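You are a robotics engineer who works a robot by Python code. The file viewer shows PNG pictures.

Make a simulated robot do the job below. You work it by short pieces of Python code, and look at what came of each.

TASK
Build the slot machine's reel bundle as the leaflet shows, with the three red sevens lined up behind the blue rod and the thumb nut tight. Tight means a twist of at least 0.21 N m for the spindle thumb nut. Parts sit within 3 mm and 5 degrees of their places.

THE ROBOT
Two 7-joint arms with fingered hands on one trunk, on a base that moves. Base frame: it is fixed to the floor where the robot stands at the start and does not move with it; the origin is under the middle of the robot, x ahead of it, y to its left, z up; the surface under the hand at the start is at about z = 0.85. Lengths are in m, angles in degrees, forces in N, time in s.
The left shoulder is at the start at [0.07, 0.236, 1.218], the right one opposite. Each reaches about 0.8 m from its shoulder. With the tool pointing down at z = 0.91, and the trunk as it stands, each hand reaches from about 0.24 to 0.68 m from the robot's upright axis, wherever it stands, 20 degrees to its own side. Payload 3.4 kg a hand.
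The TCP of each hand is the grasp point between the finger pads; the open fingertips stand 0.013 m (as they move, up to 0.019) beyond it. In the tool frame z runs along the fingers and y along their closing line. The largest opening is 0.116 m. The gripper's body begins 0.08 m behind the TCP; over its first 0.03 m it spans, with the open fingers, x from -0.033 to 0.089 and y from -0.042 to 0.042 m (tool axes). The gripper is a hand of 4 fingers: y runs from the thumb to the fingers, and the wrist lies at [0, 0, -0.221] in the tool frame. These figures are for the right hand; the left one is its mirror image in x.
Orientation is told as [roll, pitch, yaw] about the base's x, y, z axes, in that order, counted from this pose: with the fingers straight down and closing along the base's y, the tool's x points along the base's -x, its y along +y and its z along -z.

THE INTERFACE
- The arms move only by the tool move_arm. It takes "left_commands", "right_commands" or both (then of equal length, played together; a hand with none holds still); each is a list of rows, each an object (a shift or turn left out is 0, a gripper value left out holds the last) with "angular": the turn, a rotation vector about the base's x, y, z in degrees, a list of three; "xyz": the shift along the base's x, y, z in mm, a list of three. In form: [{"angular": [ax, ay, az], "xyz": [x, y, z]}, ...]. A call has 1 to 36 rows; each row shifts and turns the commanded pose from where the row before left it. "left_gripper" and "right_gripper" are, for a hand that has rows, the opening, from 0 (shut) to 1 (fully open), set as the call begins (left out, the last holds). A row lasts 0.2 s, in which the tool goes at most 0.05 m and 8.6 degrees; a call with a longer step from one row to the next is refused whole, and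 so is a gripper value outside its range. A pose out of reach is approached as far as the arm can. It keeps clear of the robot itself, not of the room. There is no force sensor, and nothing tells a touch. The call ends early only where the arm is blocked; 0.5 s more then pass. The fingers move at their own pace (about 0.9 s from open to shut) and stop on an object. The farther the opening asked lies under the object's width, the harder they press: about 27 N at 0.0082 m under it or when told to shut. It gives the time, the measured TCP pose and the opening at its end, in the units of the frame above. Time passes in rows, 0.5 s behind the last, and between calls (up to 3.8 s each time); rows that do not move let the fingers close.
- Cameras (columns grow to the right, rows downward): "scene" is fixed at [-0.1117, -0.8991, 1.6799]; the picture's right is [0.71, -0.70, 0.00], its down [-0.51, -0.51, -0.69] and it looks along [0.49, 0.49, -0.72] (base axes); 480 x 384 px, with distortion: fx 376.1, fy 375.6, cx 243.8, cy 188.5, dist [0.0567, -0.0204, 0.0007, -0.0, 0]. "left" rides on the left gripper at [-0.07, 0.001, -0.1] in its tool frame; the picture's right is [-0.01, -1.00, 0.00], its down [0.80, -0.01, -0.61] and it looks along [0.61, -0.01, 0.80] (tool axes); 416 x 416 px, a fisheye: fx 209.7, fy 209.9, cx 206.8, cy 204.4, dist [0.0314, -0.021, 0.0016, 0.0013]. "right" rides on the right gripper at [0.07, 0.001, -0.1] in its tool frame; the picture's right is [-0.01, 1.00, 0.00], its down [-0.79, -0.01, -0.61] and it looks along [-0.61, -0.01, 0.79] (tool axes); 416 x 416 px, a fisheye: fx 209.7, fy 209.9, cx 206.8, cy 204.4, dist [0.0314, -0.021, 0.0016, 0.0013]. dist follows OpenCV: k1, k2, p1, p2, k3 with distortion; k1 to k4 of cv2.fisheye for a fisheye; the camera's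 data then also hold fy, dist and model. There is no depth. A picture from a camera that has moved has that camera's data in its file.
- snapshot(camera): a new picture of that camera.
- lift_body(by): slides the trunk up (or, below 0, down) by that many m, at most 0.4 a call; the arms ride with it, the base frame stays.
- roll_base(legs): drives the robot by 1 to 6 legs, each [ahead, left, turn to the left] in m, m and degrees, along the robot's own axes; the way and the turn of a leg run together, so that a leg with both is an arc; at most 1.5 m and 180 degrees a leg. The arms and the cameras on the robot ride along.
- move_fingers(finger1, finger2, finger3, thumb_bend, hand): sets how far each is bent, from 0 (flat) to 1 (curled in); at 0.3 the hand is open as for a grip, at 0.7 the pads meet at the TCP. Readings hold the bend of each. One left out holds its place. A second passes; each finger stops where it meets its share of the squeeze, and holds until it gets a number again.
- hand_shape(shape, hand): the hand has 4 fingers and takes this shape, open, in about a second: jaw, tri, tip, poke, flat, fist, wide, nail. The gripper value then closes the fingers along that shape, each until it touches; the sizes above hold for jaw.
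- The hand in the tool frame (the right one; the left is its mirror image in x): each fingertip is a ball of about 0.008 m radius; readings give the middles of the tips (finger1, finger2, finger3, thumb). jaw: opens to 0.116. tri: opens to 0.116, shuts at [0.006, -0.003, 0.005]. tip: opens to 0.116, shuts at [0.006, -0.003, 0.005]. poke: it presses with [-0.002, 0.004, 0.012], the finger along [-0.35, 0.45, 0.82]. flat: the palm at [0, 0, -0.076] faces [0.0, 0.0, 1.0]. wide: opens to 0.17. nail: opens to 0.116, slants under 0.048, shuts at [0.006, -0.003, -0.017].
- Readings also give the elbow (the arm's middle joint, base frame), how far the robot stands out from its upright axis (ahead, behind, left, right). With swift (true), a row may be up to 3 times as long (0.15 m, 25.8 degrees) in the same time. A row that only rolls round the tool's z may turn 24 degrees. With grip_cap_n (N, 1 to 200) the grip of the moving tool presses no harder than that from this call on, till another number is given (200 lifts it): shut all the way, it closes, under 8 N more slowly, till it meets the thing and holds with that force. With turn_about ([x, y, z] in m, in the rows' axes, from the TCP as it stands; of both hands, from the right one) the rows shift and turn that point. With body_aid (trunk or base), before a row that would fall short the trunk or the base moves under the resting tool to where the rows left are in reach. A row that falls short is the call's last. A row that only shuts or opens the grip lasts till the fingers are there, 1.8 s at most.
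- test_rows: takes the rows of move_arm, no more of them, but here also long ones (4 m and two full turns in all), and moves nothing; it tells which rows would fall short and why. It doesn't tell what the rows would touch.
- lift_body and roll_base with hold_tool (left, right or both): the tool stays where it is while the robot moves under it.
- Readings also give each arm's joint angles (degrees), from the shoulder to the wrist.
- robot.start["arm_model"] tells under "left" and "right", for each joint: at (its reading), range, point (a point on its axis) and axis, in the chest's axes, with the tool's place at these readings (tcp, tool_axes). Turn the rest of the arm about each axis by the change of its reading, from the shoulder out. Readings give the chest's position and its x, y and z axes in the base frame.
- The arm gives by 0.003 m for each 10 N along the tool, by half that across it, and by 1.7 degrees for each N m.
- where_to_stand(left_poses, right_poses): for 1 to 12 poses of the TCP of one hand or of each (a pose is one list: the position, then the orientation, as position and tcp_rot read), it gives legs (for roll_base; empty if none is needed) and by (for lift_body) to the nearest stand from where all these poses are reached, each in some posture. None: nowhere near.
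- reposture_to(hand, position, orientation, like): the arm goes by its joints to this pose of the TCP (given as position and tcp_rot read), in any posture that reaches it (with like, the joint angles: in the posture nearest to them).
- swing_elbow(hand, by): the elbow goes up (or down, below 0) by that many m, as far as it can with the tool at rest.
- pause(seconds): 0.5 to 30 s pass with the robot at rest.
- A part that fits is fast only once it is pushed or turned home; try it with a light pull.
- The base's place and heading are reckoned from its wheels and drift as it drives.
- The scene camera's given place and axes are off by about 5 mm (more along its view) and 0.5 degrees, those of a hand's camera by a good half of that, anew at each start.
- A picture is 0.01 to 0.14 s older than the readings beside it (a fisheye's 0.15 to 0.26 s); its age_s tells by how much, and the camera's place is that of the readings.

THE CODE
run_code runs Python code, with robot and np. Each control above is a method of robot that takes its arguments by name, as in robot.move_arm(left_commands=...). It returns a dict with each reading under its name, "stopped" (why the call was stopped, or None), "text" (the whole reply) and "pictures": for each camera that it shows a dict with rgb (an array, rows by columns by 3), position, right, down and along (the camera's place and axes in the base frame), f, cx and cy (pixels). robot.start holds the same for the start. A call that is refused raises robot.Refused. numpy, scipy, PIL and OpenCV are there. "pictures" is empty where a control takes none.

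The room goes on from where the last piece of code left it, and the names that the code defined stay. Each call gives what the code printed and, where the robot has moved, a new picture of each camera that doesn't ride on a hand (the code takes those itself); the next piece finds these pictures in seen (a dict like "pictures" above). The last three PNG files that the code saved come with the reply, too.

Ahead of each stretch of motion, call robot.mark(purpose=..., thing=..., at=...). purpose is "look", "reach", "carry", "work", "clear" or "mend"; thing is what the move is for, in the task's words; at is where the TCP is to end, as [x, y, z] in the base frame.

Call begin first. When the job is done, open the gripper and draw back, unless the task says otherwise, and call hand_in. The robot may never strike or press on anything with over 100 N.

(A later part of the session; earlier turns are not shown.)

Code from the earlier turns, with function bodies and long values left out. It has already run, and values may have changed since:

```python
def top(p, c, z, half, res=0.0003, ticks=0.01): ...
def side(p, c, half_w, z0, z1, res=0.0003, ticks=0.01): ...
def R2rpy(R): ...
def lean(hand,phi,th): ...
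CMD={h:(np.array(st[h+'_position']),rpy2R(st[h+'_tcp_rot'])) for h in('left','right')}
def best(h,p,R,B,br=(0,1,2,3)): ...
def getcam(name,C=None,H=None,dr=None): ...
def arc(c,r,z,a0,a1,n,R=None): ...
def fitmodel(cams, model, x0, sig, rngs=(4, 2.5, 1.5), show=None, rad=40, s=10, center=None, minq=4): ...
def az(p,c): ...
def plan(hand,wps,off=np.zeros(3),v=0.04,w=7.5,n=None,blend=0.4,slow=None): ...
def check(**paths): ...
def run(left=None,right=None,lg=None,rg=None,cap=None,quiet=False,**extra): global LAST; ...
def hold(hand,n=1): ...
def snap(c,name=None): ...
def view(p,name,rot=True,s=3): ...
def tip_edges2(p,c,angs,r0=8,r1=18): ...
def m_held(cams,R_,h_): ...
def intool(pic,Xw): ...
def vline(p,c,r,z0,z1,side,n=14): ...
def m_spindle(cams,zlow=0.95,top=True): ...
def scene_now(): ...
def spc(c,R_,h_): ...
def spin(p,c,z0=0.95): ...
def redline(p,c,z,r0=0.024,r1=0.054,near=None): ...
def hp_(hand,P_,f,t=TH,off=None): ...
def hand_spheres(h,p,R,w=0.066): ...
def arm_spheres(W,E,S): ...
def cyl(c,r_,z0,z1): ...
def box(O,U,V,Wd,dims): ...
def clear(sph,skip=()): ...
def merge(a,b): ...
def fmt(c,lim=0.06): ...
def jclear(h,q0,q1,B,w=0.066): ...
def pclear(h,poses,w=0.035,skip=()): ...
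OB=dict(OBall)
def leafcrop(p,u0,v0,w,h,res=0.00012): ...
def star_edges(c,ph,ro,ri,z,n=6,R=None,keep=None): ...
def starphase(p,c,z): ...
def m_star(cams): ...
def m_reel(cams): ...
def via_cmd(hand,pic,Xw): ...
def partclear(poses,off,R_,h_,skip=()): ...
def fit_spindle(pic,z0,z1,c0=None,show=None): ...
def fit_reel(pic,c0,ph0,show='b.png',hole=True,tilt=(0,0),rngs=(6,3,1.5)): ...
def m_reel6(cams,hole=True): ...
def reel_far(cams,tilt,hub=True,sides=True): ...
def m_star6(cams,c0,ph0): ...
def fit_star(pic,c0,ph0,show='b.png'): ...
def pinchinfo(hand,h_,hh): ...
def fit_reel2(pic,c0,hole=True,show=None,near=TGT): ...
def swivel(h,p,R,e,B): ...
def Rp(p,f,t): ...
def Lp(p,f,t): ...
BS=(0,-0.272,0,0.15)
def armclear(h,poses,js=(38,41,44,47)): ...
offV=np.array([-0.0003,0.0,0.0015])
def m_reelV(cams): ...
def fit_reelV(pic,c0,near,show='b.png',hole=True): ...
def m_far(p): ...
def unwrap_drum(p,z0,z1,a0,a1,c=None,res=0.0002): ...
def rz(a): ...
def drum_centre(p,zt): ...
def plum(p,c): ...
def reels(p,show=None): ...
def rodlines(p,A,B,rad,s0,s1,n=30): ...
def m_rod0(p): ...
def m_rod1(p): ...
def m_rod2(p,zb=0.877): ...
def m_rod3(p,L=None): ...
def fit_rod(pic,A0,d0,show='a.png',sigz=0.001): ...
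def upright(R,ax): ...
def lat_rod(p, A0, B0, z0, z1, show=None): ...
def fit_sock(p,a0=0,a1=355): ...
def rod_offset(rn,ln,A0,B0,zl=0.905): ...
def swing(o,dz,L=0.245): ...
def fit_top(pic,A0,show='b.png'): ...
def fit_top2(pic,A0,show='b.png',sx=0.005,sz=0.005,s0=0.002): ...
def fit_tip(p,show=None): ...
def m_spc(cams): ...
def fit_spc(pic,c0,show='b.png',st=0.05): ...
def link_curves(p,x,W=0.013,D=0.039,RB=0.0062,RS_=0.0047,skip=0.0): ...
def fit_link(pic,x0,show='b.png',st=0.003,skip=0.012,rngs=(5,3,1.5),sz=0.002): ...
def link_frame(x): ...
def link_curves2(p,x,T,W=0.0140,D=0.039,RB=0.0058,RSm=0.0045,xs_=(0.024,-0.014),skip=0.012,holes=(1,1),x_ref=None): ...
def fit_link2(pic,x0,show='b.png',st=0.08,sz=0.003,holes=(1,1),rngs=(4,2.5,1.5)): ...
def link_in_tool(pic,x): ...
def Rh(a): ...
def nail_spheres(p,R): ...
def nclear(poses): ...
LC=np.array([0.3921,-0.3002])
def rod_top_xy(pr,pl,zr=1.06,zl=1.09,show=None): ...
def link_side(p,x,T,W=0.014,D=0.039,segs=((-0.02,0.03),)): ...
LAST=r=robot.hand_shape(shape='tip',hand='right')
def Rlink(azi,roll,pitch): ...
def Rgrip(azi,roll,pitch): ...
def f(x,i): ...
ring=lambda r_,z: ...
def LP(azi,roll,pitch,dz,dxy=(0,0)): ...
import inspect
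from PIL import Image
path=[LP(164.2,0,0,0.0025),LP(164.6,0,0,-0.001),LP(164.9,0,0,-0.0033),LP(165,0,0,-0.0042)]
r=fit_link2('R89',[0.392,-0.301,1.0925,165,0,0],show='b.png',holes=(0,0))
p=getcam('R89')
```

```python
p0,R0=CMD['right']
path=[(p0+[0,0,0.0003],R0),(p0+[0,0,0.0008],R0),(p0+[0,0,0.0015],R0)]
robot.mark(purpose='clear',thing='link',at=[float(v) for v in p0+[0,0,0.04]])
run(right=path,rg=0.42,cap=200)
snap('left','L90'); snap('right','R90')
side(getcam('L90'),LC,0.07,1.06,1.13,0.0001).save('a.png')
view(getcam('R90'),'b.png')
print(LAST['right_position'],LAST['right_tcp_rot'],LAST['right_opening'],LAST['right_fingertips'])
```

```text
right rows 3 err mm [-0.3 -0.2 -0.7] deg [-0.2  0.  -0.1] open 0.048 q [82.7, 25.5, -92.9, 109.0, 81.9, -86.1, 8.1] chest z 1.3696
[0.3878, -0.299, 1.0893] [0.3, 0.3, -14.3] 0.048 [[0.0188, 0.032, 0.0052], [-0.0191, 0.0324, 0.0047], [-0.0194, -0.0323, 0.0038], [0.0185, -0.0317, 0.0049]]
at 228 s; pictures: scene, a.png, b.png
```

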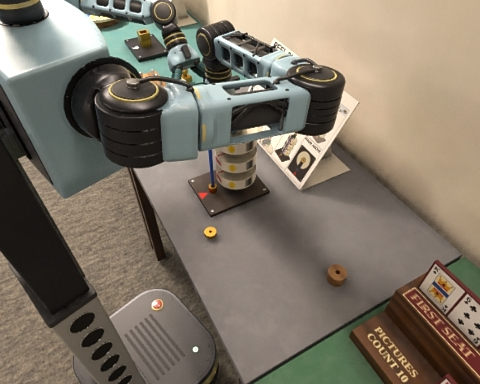

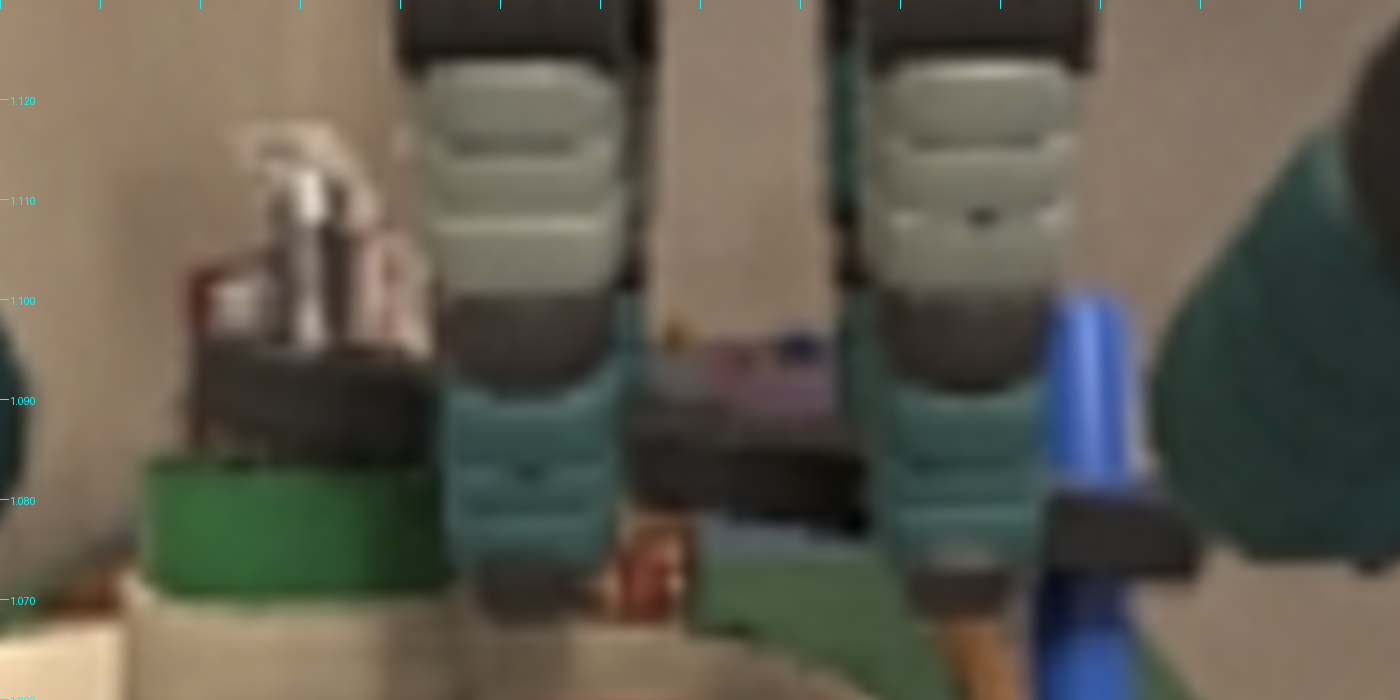

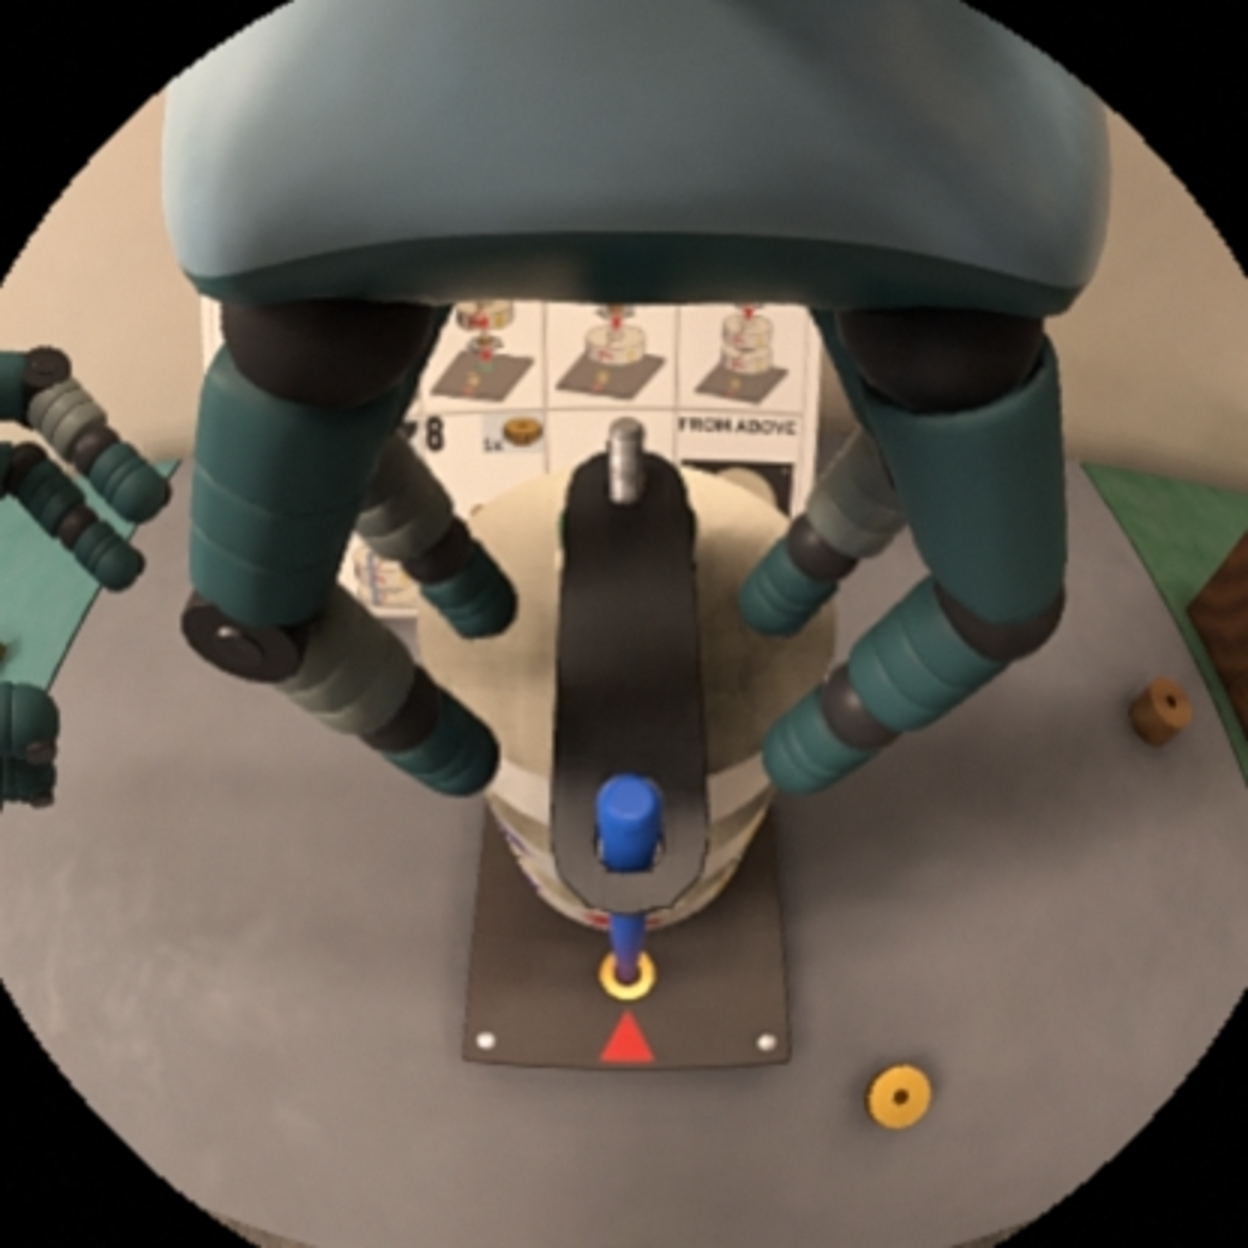

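```python
NUT0=np.array([0.2495,-0.3985,0.8635])
p=getcam('R90')
top(p,NUT0[:2],0.8635,0.03,0.0001).save('a.png')
side(getcam('L90'),NUT0[:2],0.03,0.84,0.88,0.0001).save('b.png')
import dis
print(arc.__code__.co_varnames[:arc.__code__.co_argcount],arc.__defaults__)
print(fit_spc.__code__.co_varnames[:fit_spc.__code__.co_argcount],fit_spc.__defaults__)
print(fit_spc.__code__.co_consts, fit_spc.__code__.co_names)
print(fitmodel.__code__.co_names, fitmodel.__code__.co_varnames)
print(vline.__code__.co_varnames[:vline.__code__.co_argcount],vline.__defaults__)
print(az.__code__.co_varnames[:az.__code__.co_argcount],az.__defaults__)
print(offV, BS)
print(lean('right',165,0))
for k,v in OB.items(): print(k, type(v), getattr(v,'shape',None))
```

```text
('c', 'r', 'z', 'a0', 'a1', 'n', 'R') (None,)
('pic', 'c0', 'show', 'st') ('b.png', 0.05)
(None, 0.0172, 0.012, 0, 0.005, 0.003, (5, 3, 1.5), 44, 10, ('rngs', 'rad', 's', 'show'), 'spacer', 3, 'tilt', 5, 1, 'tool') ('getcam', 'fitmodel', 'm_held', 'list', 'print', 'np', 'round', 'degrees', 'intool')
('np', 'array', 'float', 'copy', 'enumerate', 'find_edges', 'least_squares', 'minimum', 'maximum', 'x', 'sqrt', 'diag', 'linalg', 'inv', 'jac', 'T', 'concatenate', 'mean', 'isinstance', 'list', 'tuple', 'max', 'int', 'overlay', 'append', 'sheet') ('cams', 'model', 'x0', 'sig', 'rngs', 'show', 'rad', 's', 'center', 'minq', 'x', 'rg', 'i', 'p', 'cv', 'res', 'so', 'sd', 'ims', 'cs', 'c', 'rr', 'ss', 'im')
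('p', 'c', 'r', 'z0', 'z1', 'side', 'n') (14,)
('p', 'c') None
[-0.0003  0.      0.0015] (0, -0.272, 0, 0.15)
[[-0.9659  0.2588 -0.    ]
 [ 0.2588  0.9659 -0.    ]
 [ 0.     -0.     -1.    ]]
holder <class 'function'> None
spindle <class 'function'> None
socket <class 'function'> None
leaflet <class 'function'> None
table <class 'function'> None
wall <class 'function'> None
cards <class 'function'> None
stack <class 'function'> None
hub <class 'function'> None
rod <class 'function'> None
at 228 s; pictures: a.png, b.png
```

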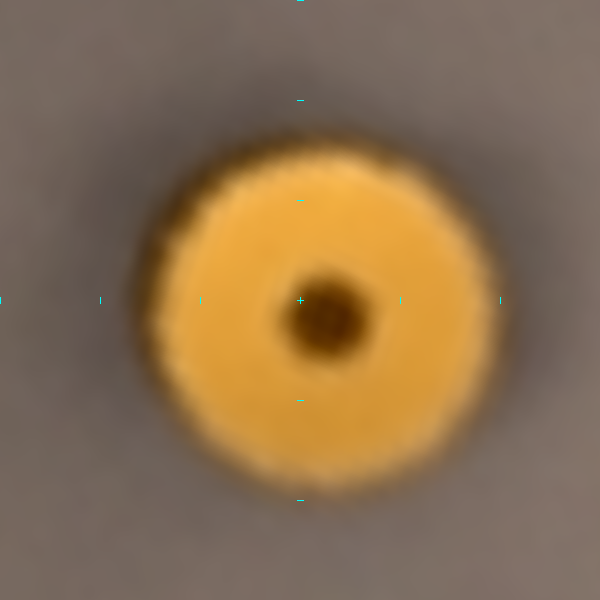

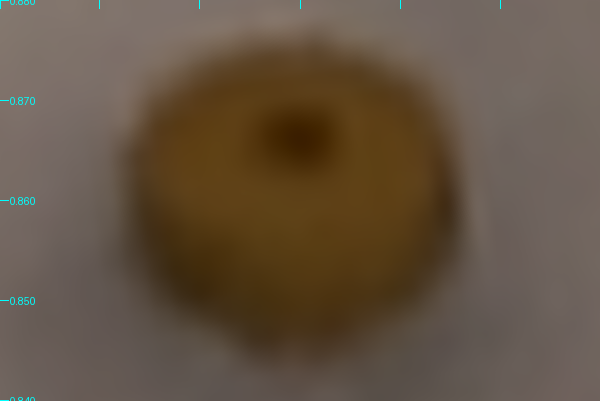

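```python
def nut_px(p,guess,r=0.0065):
    # centroid of the dark hole, rectified on the plane z=guess[2]
    im=np.asarray(top(p,guess[:2],guess[2],0.012,0.0001,1.0)).astype(float)
    g=im[...,0]
    n=g.shape[0]; yy,xx=np.mgrid[:n,:n]; c=np.array([n/2,n/2])
    for _ in range(6):
        m=((xx-c[0])**2+(yy-c[1])**2)<(r/0.0001)**2
        ring=np.median(g[(((xx-c[0])**2+(yy-c[1])**2)<((r+0.002)/0.0001)**2)&~m])
        w=np.clip(ring-g-0.25*(ring-g[m].min()),0,None)*m*(im[...,2]<200)
        c=np.array([(w*xx).sum(),(w*yy).sum()])/w.sum()
    return np.array([guess[0]-(c[1]-n/2)*1e-4,guess[1]-(c[0]-n/2)*1e-4,guess[2]])
def tri_(rays):
    A=np.zeros((3,3));b=np.zeros(3)
    for o,q in rays:
        d=(q-o)/np.linalg.norm(q-o);M=np.eye(3)-np.outer(d,d);A+=M;b+=M@o
    return np.linalg.solve(A,b)
rays=[]
for nm in ['R88','R89','R90','L88','L89','L90']:
    p=getcam(nm); q=nut_px(p,np.array([0.2480,-0.4005,0.8635])); print(nm,q,p['position']); rays.append((p['position'],q))
print(tri_(rays))
for phi in (60,75,90,120,150,165,200,230,250,270):
    print(phi,best('right',np.array([0.248,-0.4005,0.864]),lean('right',phi,0),BS))
for phi in (-30,-20,0,10,165,300,320,330):
    print('sp',phi,best('right',np.array([0.4297,-0.3105,1.125]),lean('right',phi,0),BS))
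```

```text
R88 [ 0.2502 -0.4003  0.8635] [ 0.3211 -0.2782  1.1992]
R89 [ 0.2477 -0.4014  0.8635] [ 0.3205 -0.2808  1.1889]
R90 [ 0.2475 -0.4012  0.8635] [ 0.3205 -0.2802  1.1902]
L88 [ 0.247  -0.4027  0.8635] [ 0.4533 -0.051   1.1178]
L89 [ 0.247  -0.4024  0.8635] [ 0.4533 -0.0509  1.1178]
L90 [ 0.2474 -0.4022  0.8635] [ 0.4532 -0.0509  1.1178]
[ 0.2487 -0.4002  0.8652]
60 (np.float64(27.384318817398707), array([  55.6697,   40.6182, -115.5312,  116.6157,   40.3603,  -65.0004,  124.0768]), array([ 0.2482, -0.6669,  1.2333]))
75 (np.float64(27.384318817398707), array([  55.6697,   40.6182, -115.5312,  116.6157,   40.3603,  -65.0004,  109.0768]), array([ 0.2482, -0.6669,  1.2333]))
90 (np.float64(27.384318817398707), array([  55.6697,   40.6182, -115.5312,  116.6157,   40.3603,  -65.0004,   94.0768]), array([ 0.2482, -0.6669,  1.2333]))
120 (np.float64(27.384318817398707), array([  55.6697,   40.6182, -115.5312,  116.6157,   40.3603,  -65.0004,   64.0768]), array([ 0.2482, -0.6669,  1.2333]))
150 (np.float64(27.384318817398707), array([  55.6697,   40.6182, -115.5312,  116.6157,   40.3603,  -65.0004,   34.0768]), array([ 0.2482, -0.6669,  1.2333]))
165 (np.float64(27.384318817398707), array([  55.6697,   40.6182, -115.5312,  116.6157,   40.3603,  -65.0004,   19.0768]), array([ 0.2482, -0.6669,  1.2333]))
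200 (np.float64(27.384318817398707), array([  55.6697,   40.6182, -115.5312,  116.6157,   40.3603,  -65.0004,  -15.9232]), array([ 0.2482, -0.6669,  1.2333]))
230 (np.float64(27.384318817398707), array([  55.6697,   40.6182, -115.5312,  116.6157,   40.3603,  -65.0004,  -45.9232]), array([ 0.2482, -0.6669,  1.2333]))
250 (np.float64(27.384318817398707), array([  55.6697,   40.6182, -115.5312,  116.6157,   40.3603,  -65.0004,  -65.9232]), array([ 0.2482, -0.6669,  1.2333]))
270 (np.float64(27.384318817398707), array([  55.6697,   40.6182, -115.5312,  116.6157,   40.3603,  -65.0004,  -85.9232]), array([ 0.2482, -0.6669,  1.2333]))
sp -30 (np.float64(38.20860497163042), array([ 103.3982,   22.419 , -108.7914,  101.2109,  -80.114 ,   74.5167,   15.4012]), array([ 0.328 , -0.5876,  1.4222]))
sp -20 (np.float64(38.20860497163042), array([ 103.3982,   22.419 , -108.7914,  101.2109,  -80.114 ,   74.5167,    5.4012]), array([ 0.328 , -0.5876,  1.4222]))
sp 0 (np.float64(38.20860497163042), array([ 103.3982,   22.419 , -108.7914,  101.2109,  -80.114 ,   74.5167,  -14.5988]), array([ 0.328 , -0.5876,  1.4222]))
sp 10 (np.float64(38.20860497163042), array([ 103.3982,   22.419 , -108.7914,  101.2109,  -80.114 ,   74.5167,  -24.5988]), array([ 0.328 , -0.5876,  1.4222]))
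sp 165 (np.float64(38.20860497163042), array([ 103.3982,   22.419 , -108.7914,  101.2109,   99.886 ,  -74.5167,    0.4012]), array([ 0.328 , -0.5876,  1.4222]))
sp 300 (np.float64(38.20860497163042), array([ 103.3982,   22.419 , -108.7914,  101.2109,  -80.114 ,   74.5167,   45.4012]), array([ 0.328 , -0.5876,  1.4222]))
sp 320 (np.float64(38.20860497163042), array([ 103.3982,   22.419 , -108.7914,  101.2109,  -80.114 ,   74.5167,   25.4012]), array([ 0.328 , -0.5876,  1.4222]))
sp 330 (np.float64(38.20860497163042), array([ 103.3982,   22.419 , -108.7914,  101.2109,  -80.114 ,   74.5167,   15.4012]), array([ 0.328 , -0.5876,  1.4222]))
at 228 s; pictures: none, as the robot has not moved
```

```python
am=robot.start['arm_model']['right']
try:
    print([j['range'] for j in am['joints']])
except Exception as e:
    print(am)
top(getcam('R90'),[0.29,-0.36],0.86,0.1,0.0003).save('a.png')
NUT=np.array([0.2485,-0.4003,0.865])
p0,R0=CMD['right']
wps=[(p0+[0,0,0.036],lean('right',168,0),0.6),(np.array([0.295,-0.372,1.10]),lean('right',195,0),0.5),(np.array([NUT[0],NUT[1],0.965]),lean('right',232,0)),(np.array([NUT[0],NUT[1],0.905]),lean('right',240,0))]
path=plan('right',wps,v=0.04,w=7.5,slow=((0.03,0.014),(0.03,0.02)))
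for p_,R_x in path: print(np.round(p_,4),np.round(R2rpy(R_x),1))
check(right=path); print(pclear('right',path)); print(armclear('right',path))
```

```text
{'at': [2.42, 112.64, 20.64, 104.03, 118.48, -105.06, -68.48], 'range': [[-66.0, 170.0], [-23.0, 147.0], [-147.0, 147.0], [2.0, 144.0], [-164.0, 164.0], [-115.0, 115.0], [-172.0, 172.0]], 'point': [[0.0671, -0.1673, 0.0005], [0.0671, -0.2342, 0.0006], [0.0657, -0.3098, 0.0323], [0.0888, -0.4825, 0.1167], [0.1819, -0.4727, 0.1554], [0.367, -0.3992, 0.2095], [0.3672, -0.3994, 0.1545]], 'axis': [[0.0, -1.0, 0.0016], [-0.999, -0.0001, -0.0446], [-0.0172, -0.9223, 0.386], [-0.3907, 0.3616, 0.8465], [0.8971, 0.3558, 0.2621], [0.3678, -0.9299, 0.0036], [0.0035, -0.0025, -1.0]], 'slides': [False, False, False, False, False, False, False], 'tcp': [0.3678, -0.3998, -0.0119], 'tool_axes': [[-1.0, -0.001, -0.0035], [-0.001, 1.0, -0.0025], [0.0035, -0.0025, -1.0]]}
[ 0.3881 -0.2988  1.097 ] [  0.4   0.3 -13.7]
[ 0.3865 -0.3     1.1105] [  0.2   0.1 -12.9]
[ 0.3763 -0.308   1.1164] [  0.    0.  -12.1]
[ 0.361  -0.3201  1.1164] [ 0.   0.  -5.7]
[ 0.3406 -0.3361  1.1127] [0.  0.  1.8]
[ 0.3165 -0.3547  1.1009] [0.  0.  9.3]
[ 0.2974 -0.3689  1.0822] [ 0.   0.  16.8]
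[ 0.2848 -0.3777  1.0628] [ 0.   0.  24.3]
[ 0.2739 -0.3848  1.0385] [ 0.   0.  31.8]
[ 0.2646 -0.3905  1.0117] [ 0.   0.  39.2]
[ 0.257  -0.3951  0.9871] [ 0.   0.  46.8]
[ 0.2508 -0.3989  0.9615] [ 0.  0. 53.]
[ 0.2485 -0.4003  0.9347] [ 0.  0. 56.]
[ 0.2485 -0.4003  0.9149] [ 0.   0.  58.7]
[ 0.2485 -0.4003  0.905 ] [ 0.  0. 60.]
rod 4 (tip), hub 15 (tip), stack 26 (tip), spindle 26 (tip), table 42 (tip)
 swivel 38 
 swivel 41 
 swivel 44 
 swivel 47 
None
at 228 s; pictures: scene, a.png
```

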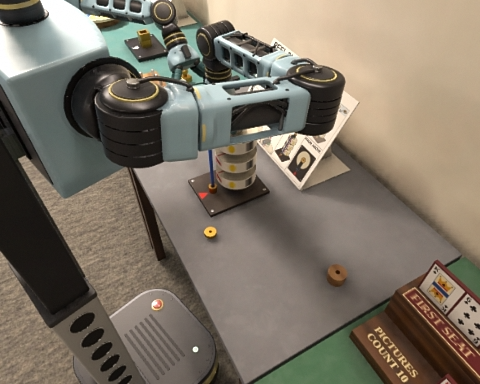

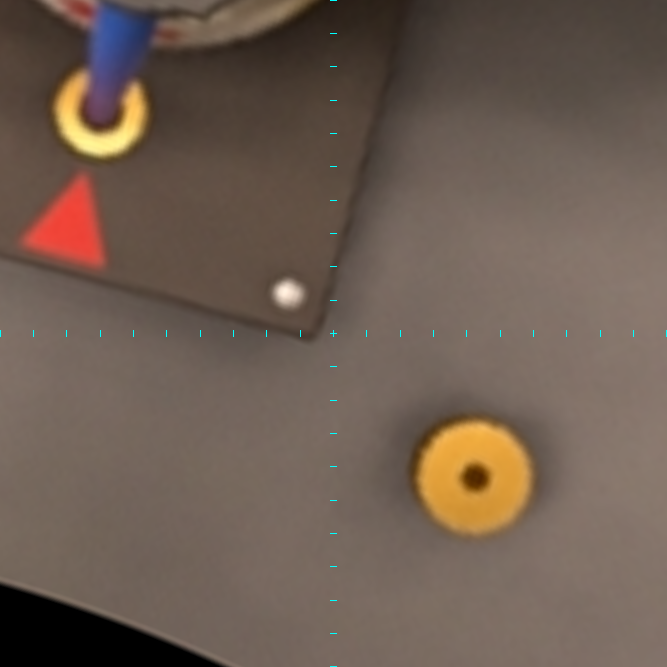

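```python
wps=[(p0+[0,0,0.052],lean('right',168,0),0.5),(np.array([0.290,-0.375,1.115]),lean('right',195,0),0.5),(np.array([NUT[0],NUT[1],0.965]),lean('right',234,0)),(np.array([NUT[0],NUT[1],0.900]),lean('right',244,0))]
path=plan('right',wps,v=0.042,w=7.8,slow=((0.03,0.016),(0.03,0.02)))
for p_,R_x in path: print(np.round(p_,4),np.round(R2rpy(R_x),1))
check(right=path); pclear('right',path); armclear('right',path)
```

```text
[ 0.3881 -0.2988  1.0978] [  0.4   0.3 -13.8]
[ 0.3881 -0.2988  1.1129] [  0.3   0.2 -13.2]
[ 0.3839 -0.302   1.1277] [  0.1   0.1 -12.5]
[ 0.3677 -0.3146  1.1331] [ 0.   0.  -8.1]
[ 0.347  -0.3307  1.1305] [ 0.   0.  -0.8]
[ 0.3214 -0.3505  1.1211] [0.  0.  6.6]
[ 0.2995 -0.3668  1.1026] [ 0.   0.  14.1]
[ 0.2863 -0.3763  1.0833] [ 0.   0.  21.4]
[ 0.2759 -0.3834  1.0605] [ 0.   0.  28.8]
[ 0.2674 -0.3888  1.0332] [ 0.   0.  36.3]
[ 0.26   -0.3933  1.0057] [ 0.   0.  43.7]
[ 0.2545 -0.3967  0.9824] [ 0.   0.  50.9]
[ 0.2493 -0.3998  0.9524] [ 0.   0.  56.2]
[ 0.2485 -0.4003  0.9283] [ 0.   0.  59.6]
[ 0.2485 -0.4003  0.9094] [ 0.   0.  62.5]
[ 0.2485 -0.4003  0.9   ] [ 0.  0. 64.]
 swivel 38 
 swivel 41 
 swivel 44 
 swivel 47
at 228 s; pictures: scene
```

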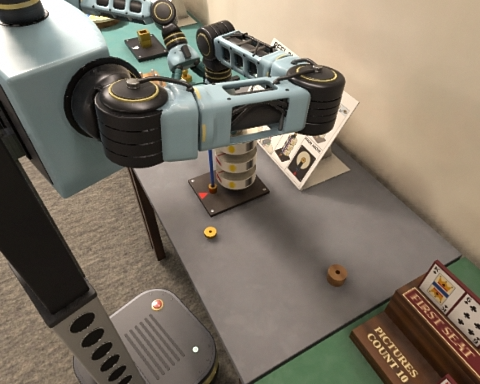

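```python
s=pclear('right',path[2:]); print(s); print(pclear('right',path[:3])); print(check(right=path))
```

```text
rod 21 (tip), spindle 31 (tip), table 37 (tip), hub 38 (tip), stack 57 (tip)
hub 16 (tip), rod 24 (tip), spindle 25 (tip), stack 26 (tip)
every row is in reach
at 228 s; pictures: scene
```

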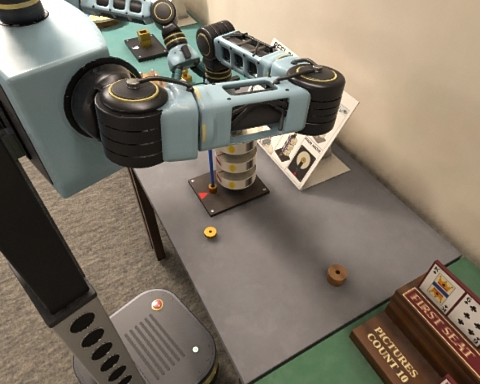

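```python
robot.mark(purpose='reach',thing='thumb nut',at=[0.2485,-0.4003,0.8645])
run(right=path)
snap('left','L91'); snap('right','R91')
side(getcam('L91'),LC,0.07,1.05,1.12,0.0001).save('a.png')
view(getcam('R91'),'b.png')
top(getcam('R91'),NUT[:2],0.865,0.03,0.00007).save('c.png')
print(LAST['right_position'],LAST['right_tcp_rot'],LAST['right_opening'],LAST['right_fingertips'])
```

```text
right rows 16 err mm [-0.6 -1.9  0.5] deg [-0.1  0.   0. ] open 0.048 q [66.0, 41.4, -121.4, 124.0, 44.8, -65.5, -55.9] chest z 1.3705
[0.2479, -0.4022, 0.9005] [0.0, 0.1, 64.0] 0.048 [[0.0188, 0.032, 0.0052], [-0.0191, 0.0324, 0.0047], [-0.0194, -0.0323, 0.0038], [0.0185, -0.0317, 0.0049]]
at 232 s; pictures: scene, a.png, b.png, c.png
```

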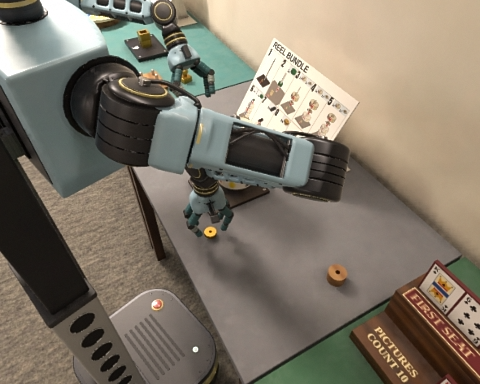

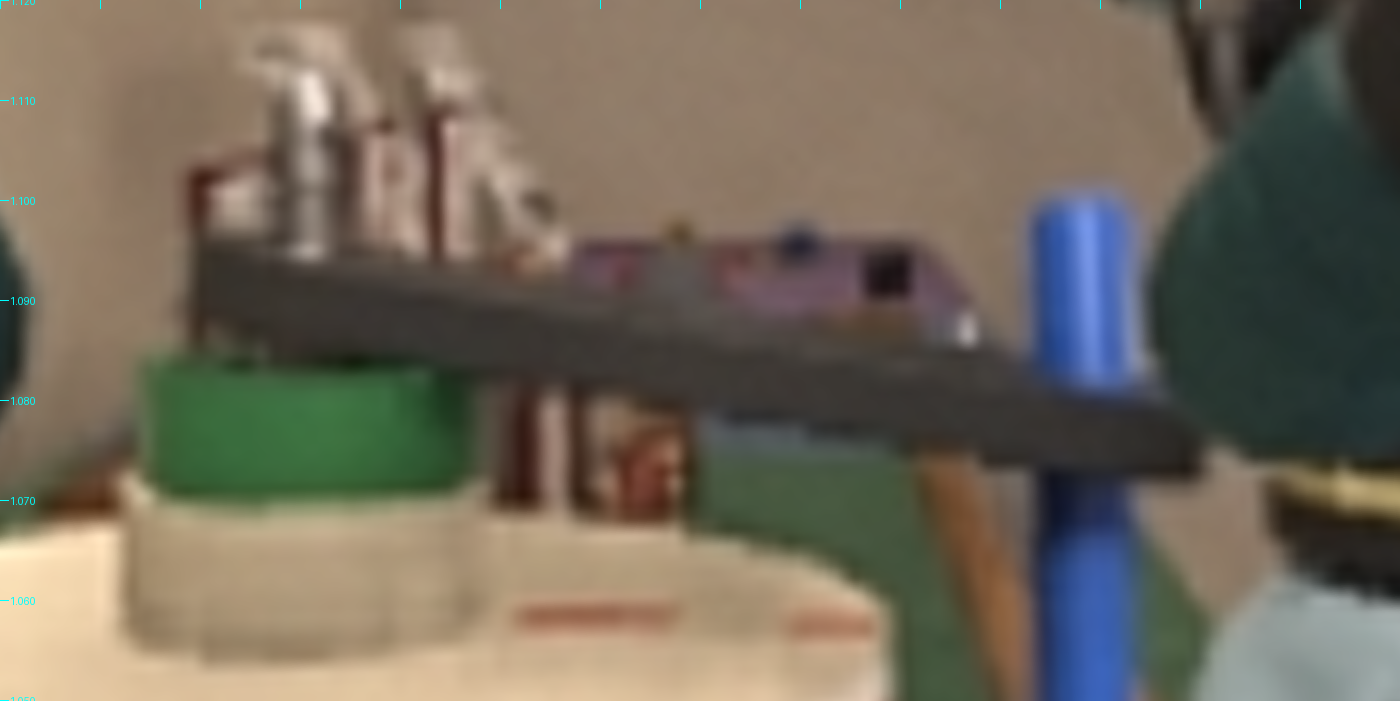

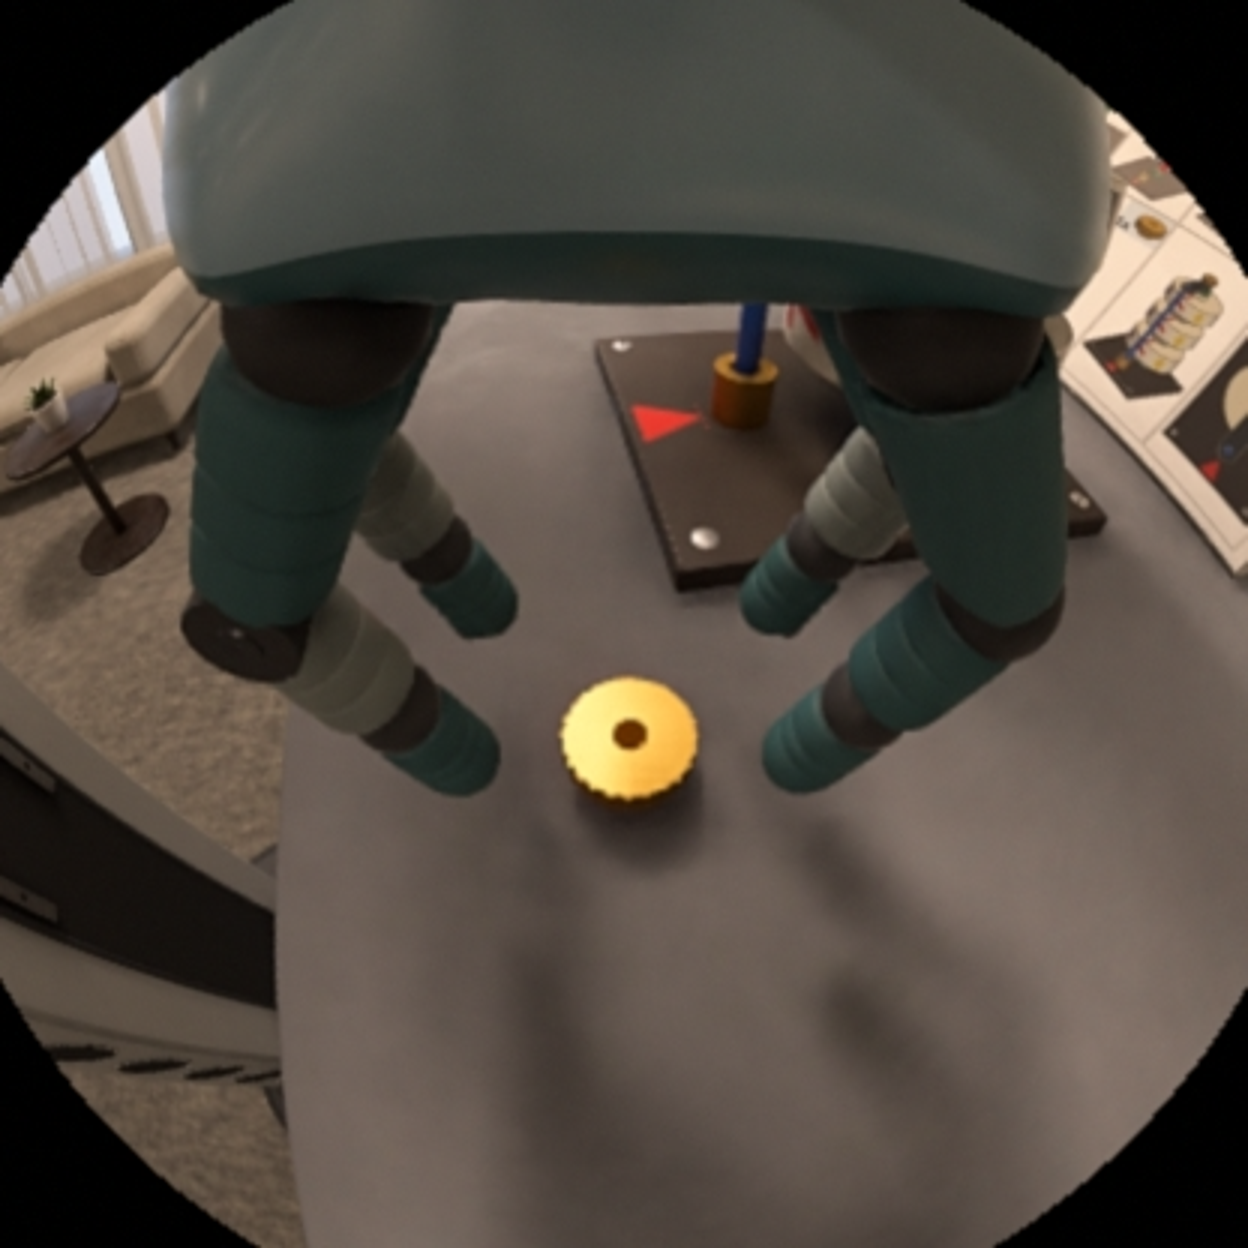

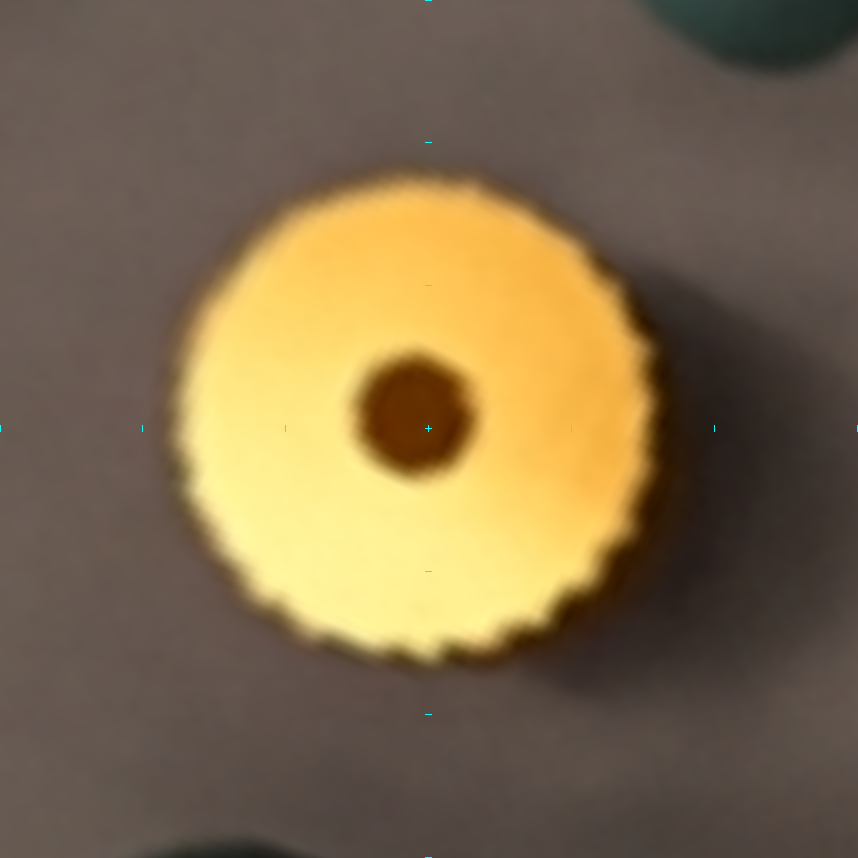

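```python
p=getcam('R91')
q=nut_px(p,np.array([0.2494,-0.3994,0.865])); print(q, intool('R91',q) if False else '')
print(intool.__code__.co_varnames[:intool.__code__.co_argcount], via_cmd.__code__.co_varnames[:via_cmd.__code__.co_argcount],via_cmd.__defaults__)
for z in (0.8635,0.865,0.867):
    q=nut_px(p,np.array([0.2494,-0.3994,z])); 
    try: print(z,q,intool('R91',q),via_cmd('R91',q))
    except Exception as e: print(e)
im=np.asarray(top(p,[0.2494,-0.3994],0.865,0.03,0.00007)).astype(float)
Image.fromarray(np.clip((im/255)**0.5*255,0,255).astype('uint8')).save('a.png')
view(getcam('L91'),'b.png')
print(CMD['right'][0])
```

```text
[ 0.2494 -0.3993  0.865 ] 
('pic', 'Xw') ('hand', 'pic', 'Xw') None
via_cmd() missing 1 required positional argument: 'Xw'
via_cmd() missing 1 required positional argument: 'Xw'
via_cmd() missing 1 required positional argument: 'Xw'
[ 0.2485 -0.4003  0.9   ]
at 232 s; pictures: a.png, b.png
```

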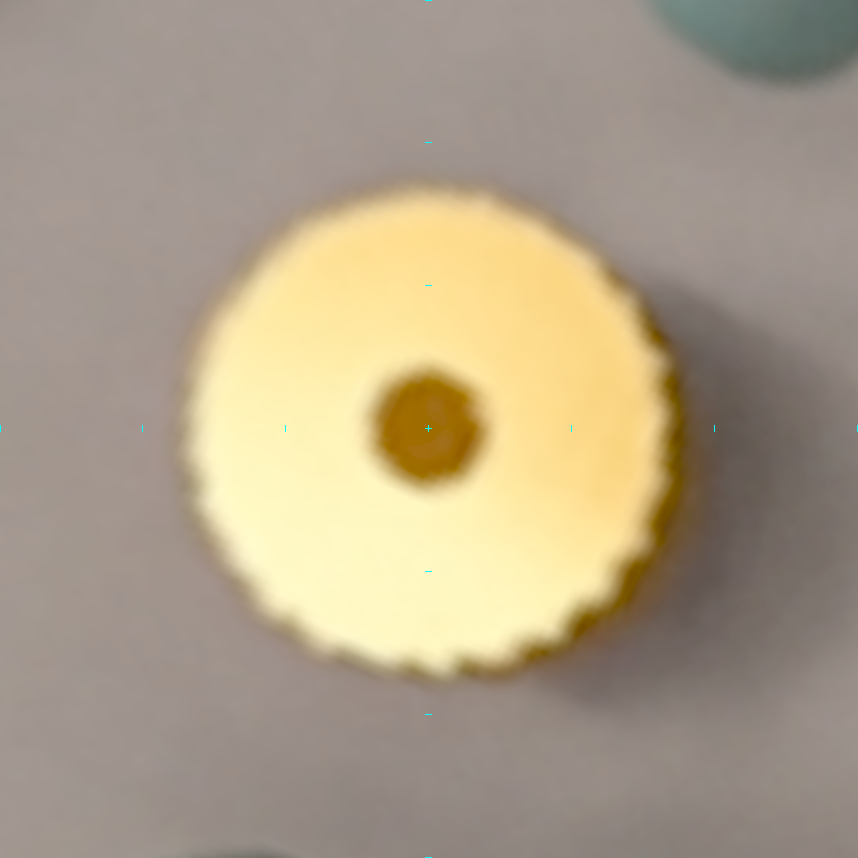

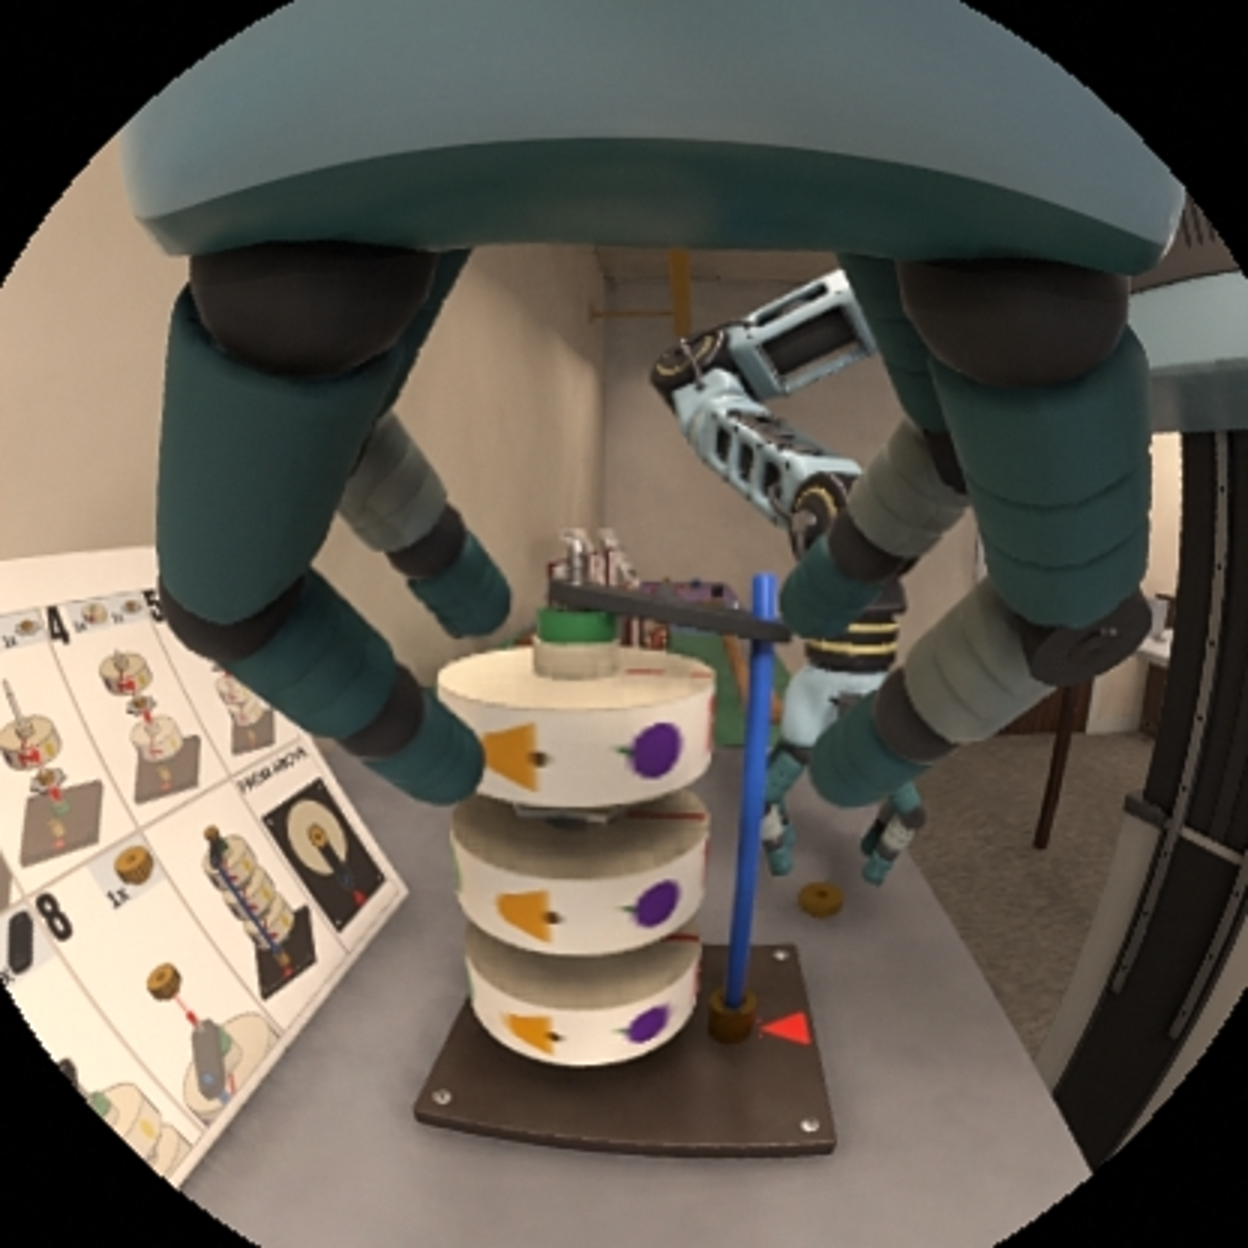

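```python
for z in (0.8635,0.865,0.867):
    q=nut_px(p,np.array([0.2494,-0.3994,z])); 
    print(z,q,intool('R91',q),via_cmd('right','R91',q))
# reference: the plate's corner / socket seen in the same picture gives the height error of this pose
print(fit_sock(p,0,355))
```

```text
0.8635 [ 0.2498 -0.3986  0.8635] [-0.003  -0.0004  0.0363] [ 0.2502 -0.3977  0.8637]
0.865 [ 0.2494 -0.3993  0.865 ] [-0.0022 -0.0004  0.0348] [ 0.2498 -0.3985  0.8652]
0.867 [ 0.2489 -0.4003  0.867 ] [-0.0011 -0.0003  0.0328] [ 0.2493 -0.3994  0.8672]
(array([ 0.3541, -0.2902,  0.0121]), <PIL.Image.Image image mode=RGB size=800x800 at 0x7F9BA3553A70>)
at 232 s; pictures: none, as the robot has not moved
```

```python
Rg=lean('right',246,0)
g=np.array([0.2497,-0.3987,0.8650])
path=[(np.array([0.2492,-0.3993,0.888]),lean('right',245,0)),(np.array([g[0],g[1],0.876]),Rg),(np.array([g[0],g[1],0.868]),Rg),(g,Rg)]
print(check(right=path))
run(right=path,rg=0.38)
snap('right','R92'); p=getcam('R92')
for z in (0.8635,0.865,0.867):
    q=nut_px(p,np.array([0.2494,-0.3994,z])); 
    print(z,q,intool('R92',q),via_cmd('right','R92',q))
view(p,'b.png')
top(p,[0.2494,-0.3994],0.865,0.04,0.0001).save('a.png')
print(LAST['right_position'],LAST['right_tcp_rot'],LAST['right_opening'],LAST['right_fingertips'])
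```

```text
every row is in reach
right rows 4 err mm [ 0.2 -0.5  1.4] deg [-0.2  0.3 -0. ] open 0.0443 q [62.3, 37.8, -122.4, 116.5, 42.8, -61.7, -58.1] chest z 1.3705
0.8635 [ 0.2506 -0.3969  0.8635] [-0.002   0.      0.0016] [ 0.2505 -0.3969  0.8634]
0.865 [ 0.2502 -0.3979  0.865 ] [-0.0009  0.0001  0.0001] [ 0.25   -0.3979  0.8649]
0.867 [ 0.2496 -0.3991  0.867 ] [ 0.0005  0.0001 -0.0019] [ 0.2494 -0.3991  0.8669]
[0.2499, -0.3992, 0.8664] [0.2, 0.3, 66.0] 0.0443 [[0.0192, 0.0301, 0.0034], [-0.0191, 0.0301, 0.0046], [-0.0185, -0.03, 0.0049], [0.019, -0.0302, 0.0049]]
at 233 s; pictures: scene, b.png, a.png
```

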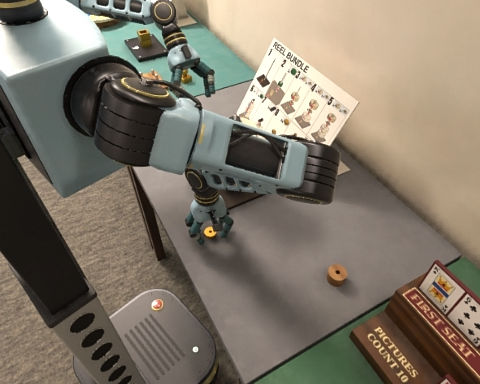

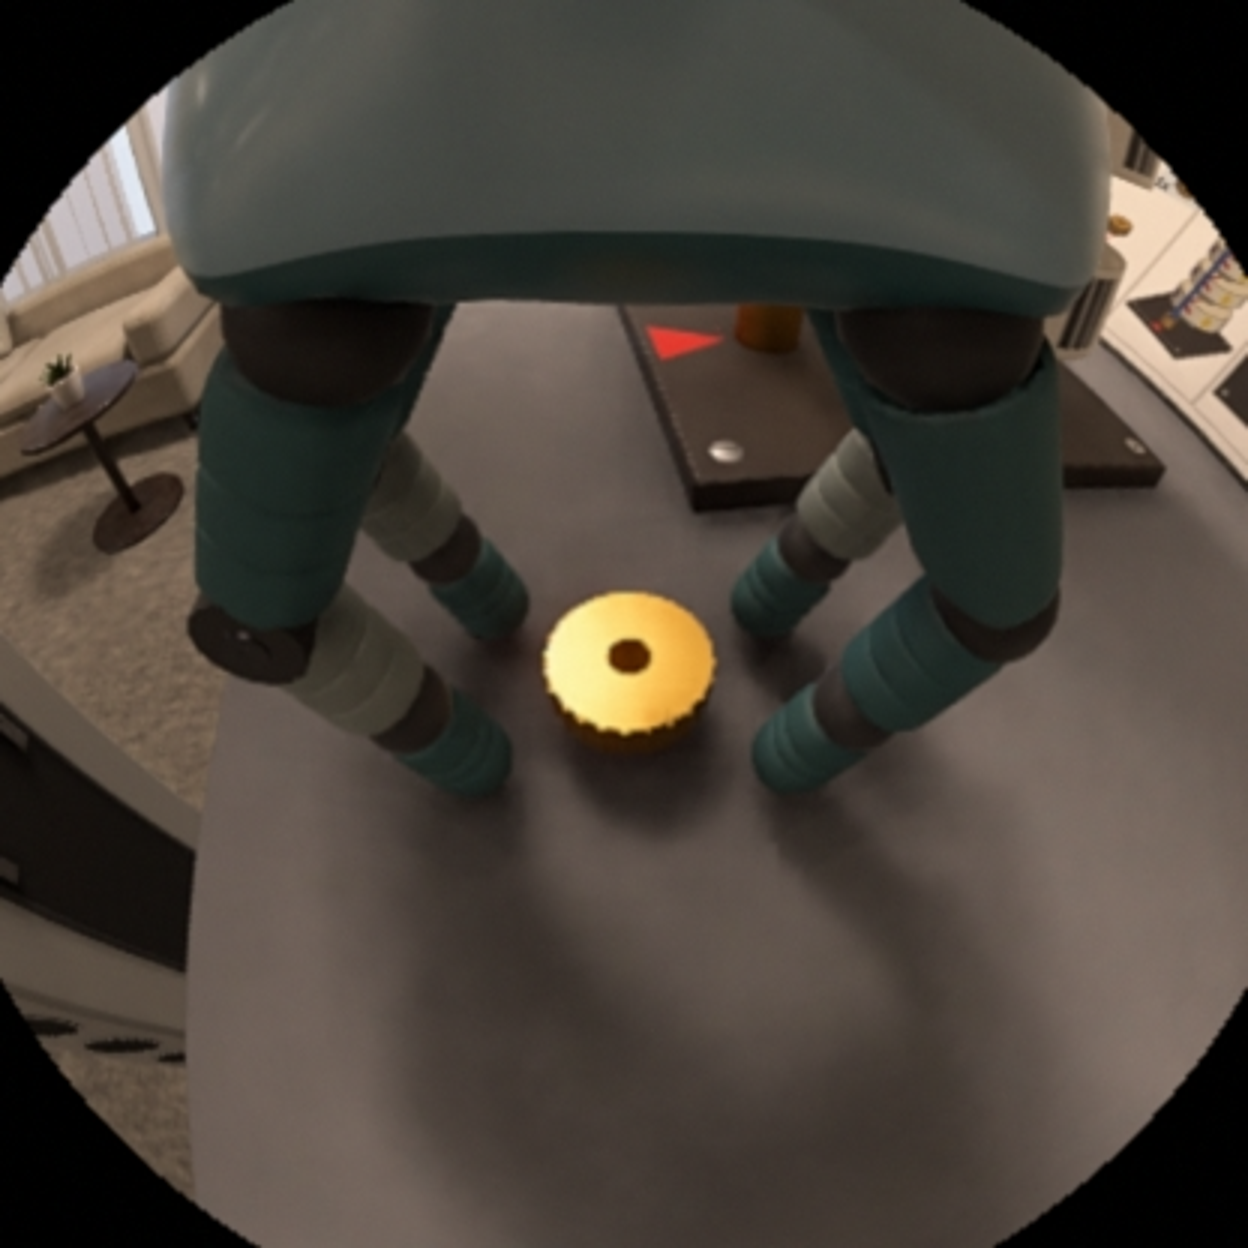

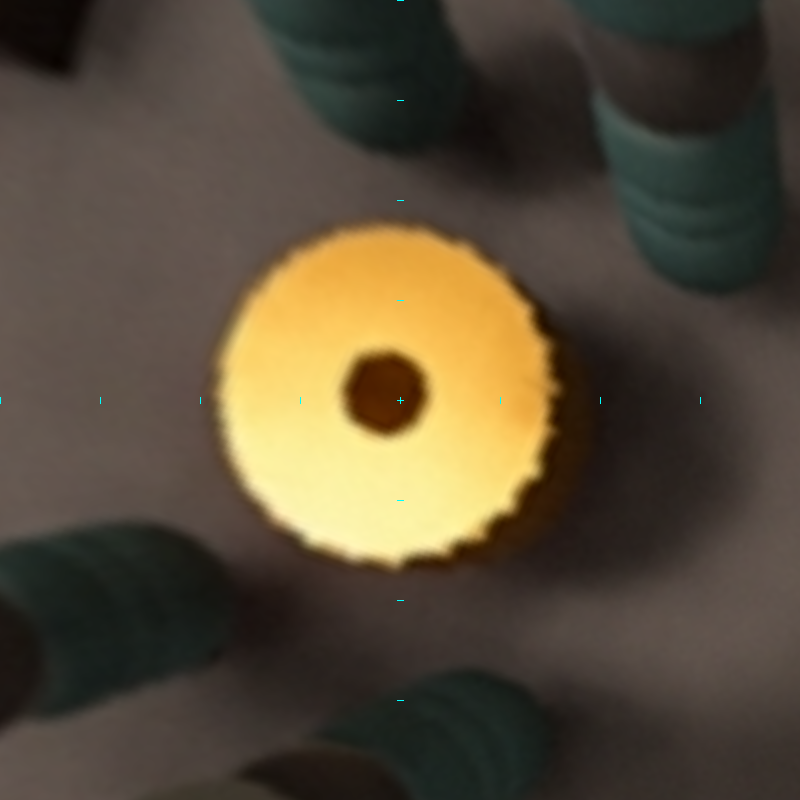

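```python
run(right=hold('right',1),rg=0.06,cap=16)
snap('right','R93'); p=getcam('R93')
view(p,'b.png')
top(p,[0.2494,-0.3994],0.866,0.04,0.0001).save('a.png')
print(LAST['right_position'],LAST['right_tcp_rot'],LAST['right_opening'],LAST['right_fingertips'])
```

```text
right rows 1 err mm [ 0.2 -0.4  1.2] deg [-0.2  0.3 -0. ] open 0.0105 q [62.3, 37.8, -122.4, 116.5, 42.8, -61.7, -58.1] chest z 1.3705
[0.2499, -0.3991, 0.8662] [0.2, 0.3, 66.0] 0.0105 [[0.0191, 0.01, 0.0027], [-0.019, 0.009, 0.0029], [-0.0191, -0.0101, 0.0035], [0.0194, -0.009, 0.0036]]
at 235 s; pictures: scene, b.png, a.png
```

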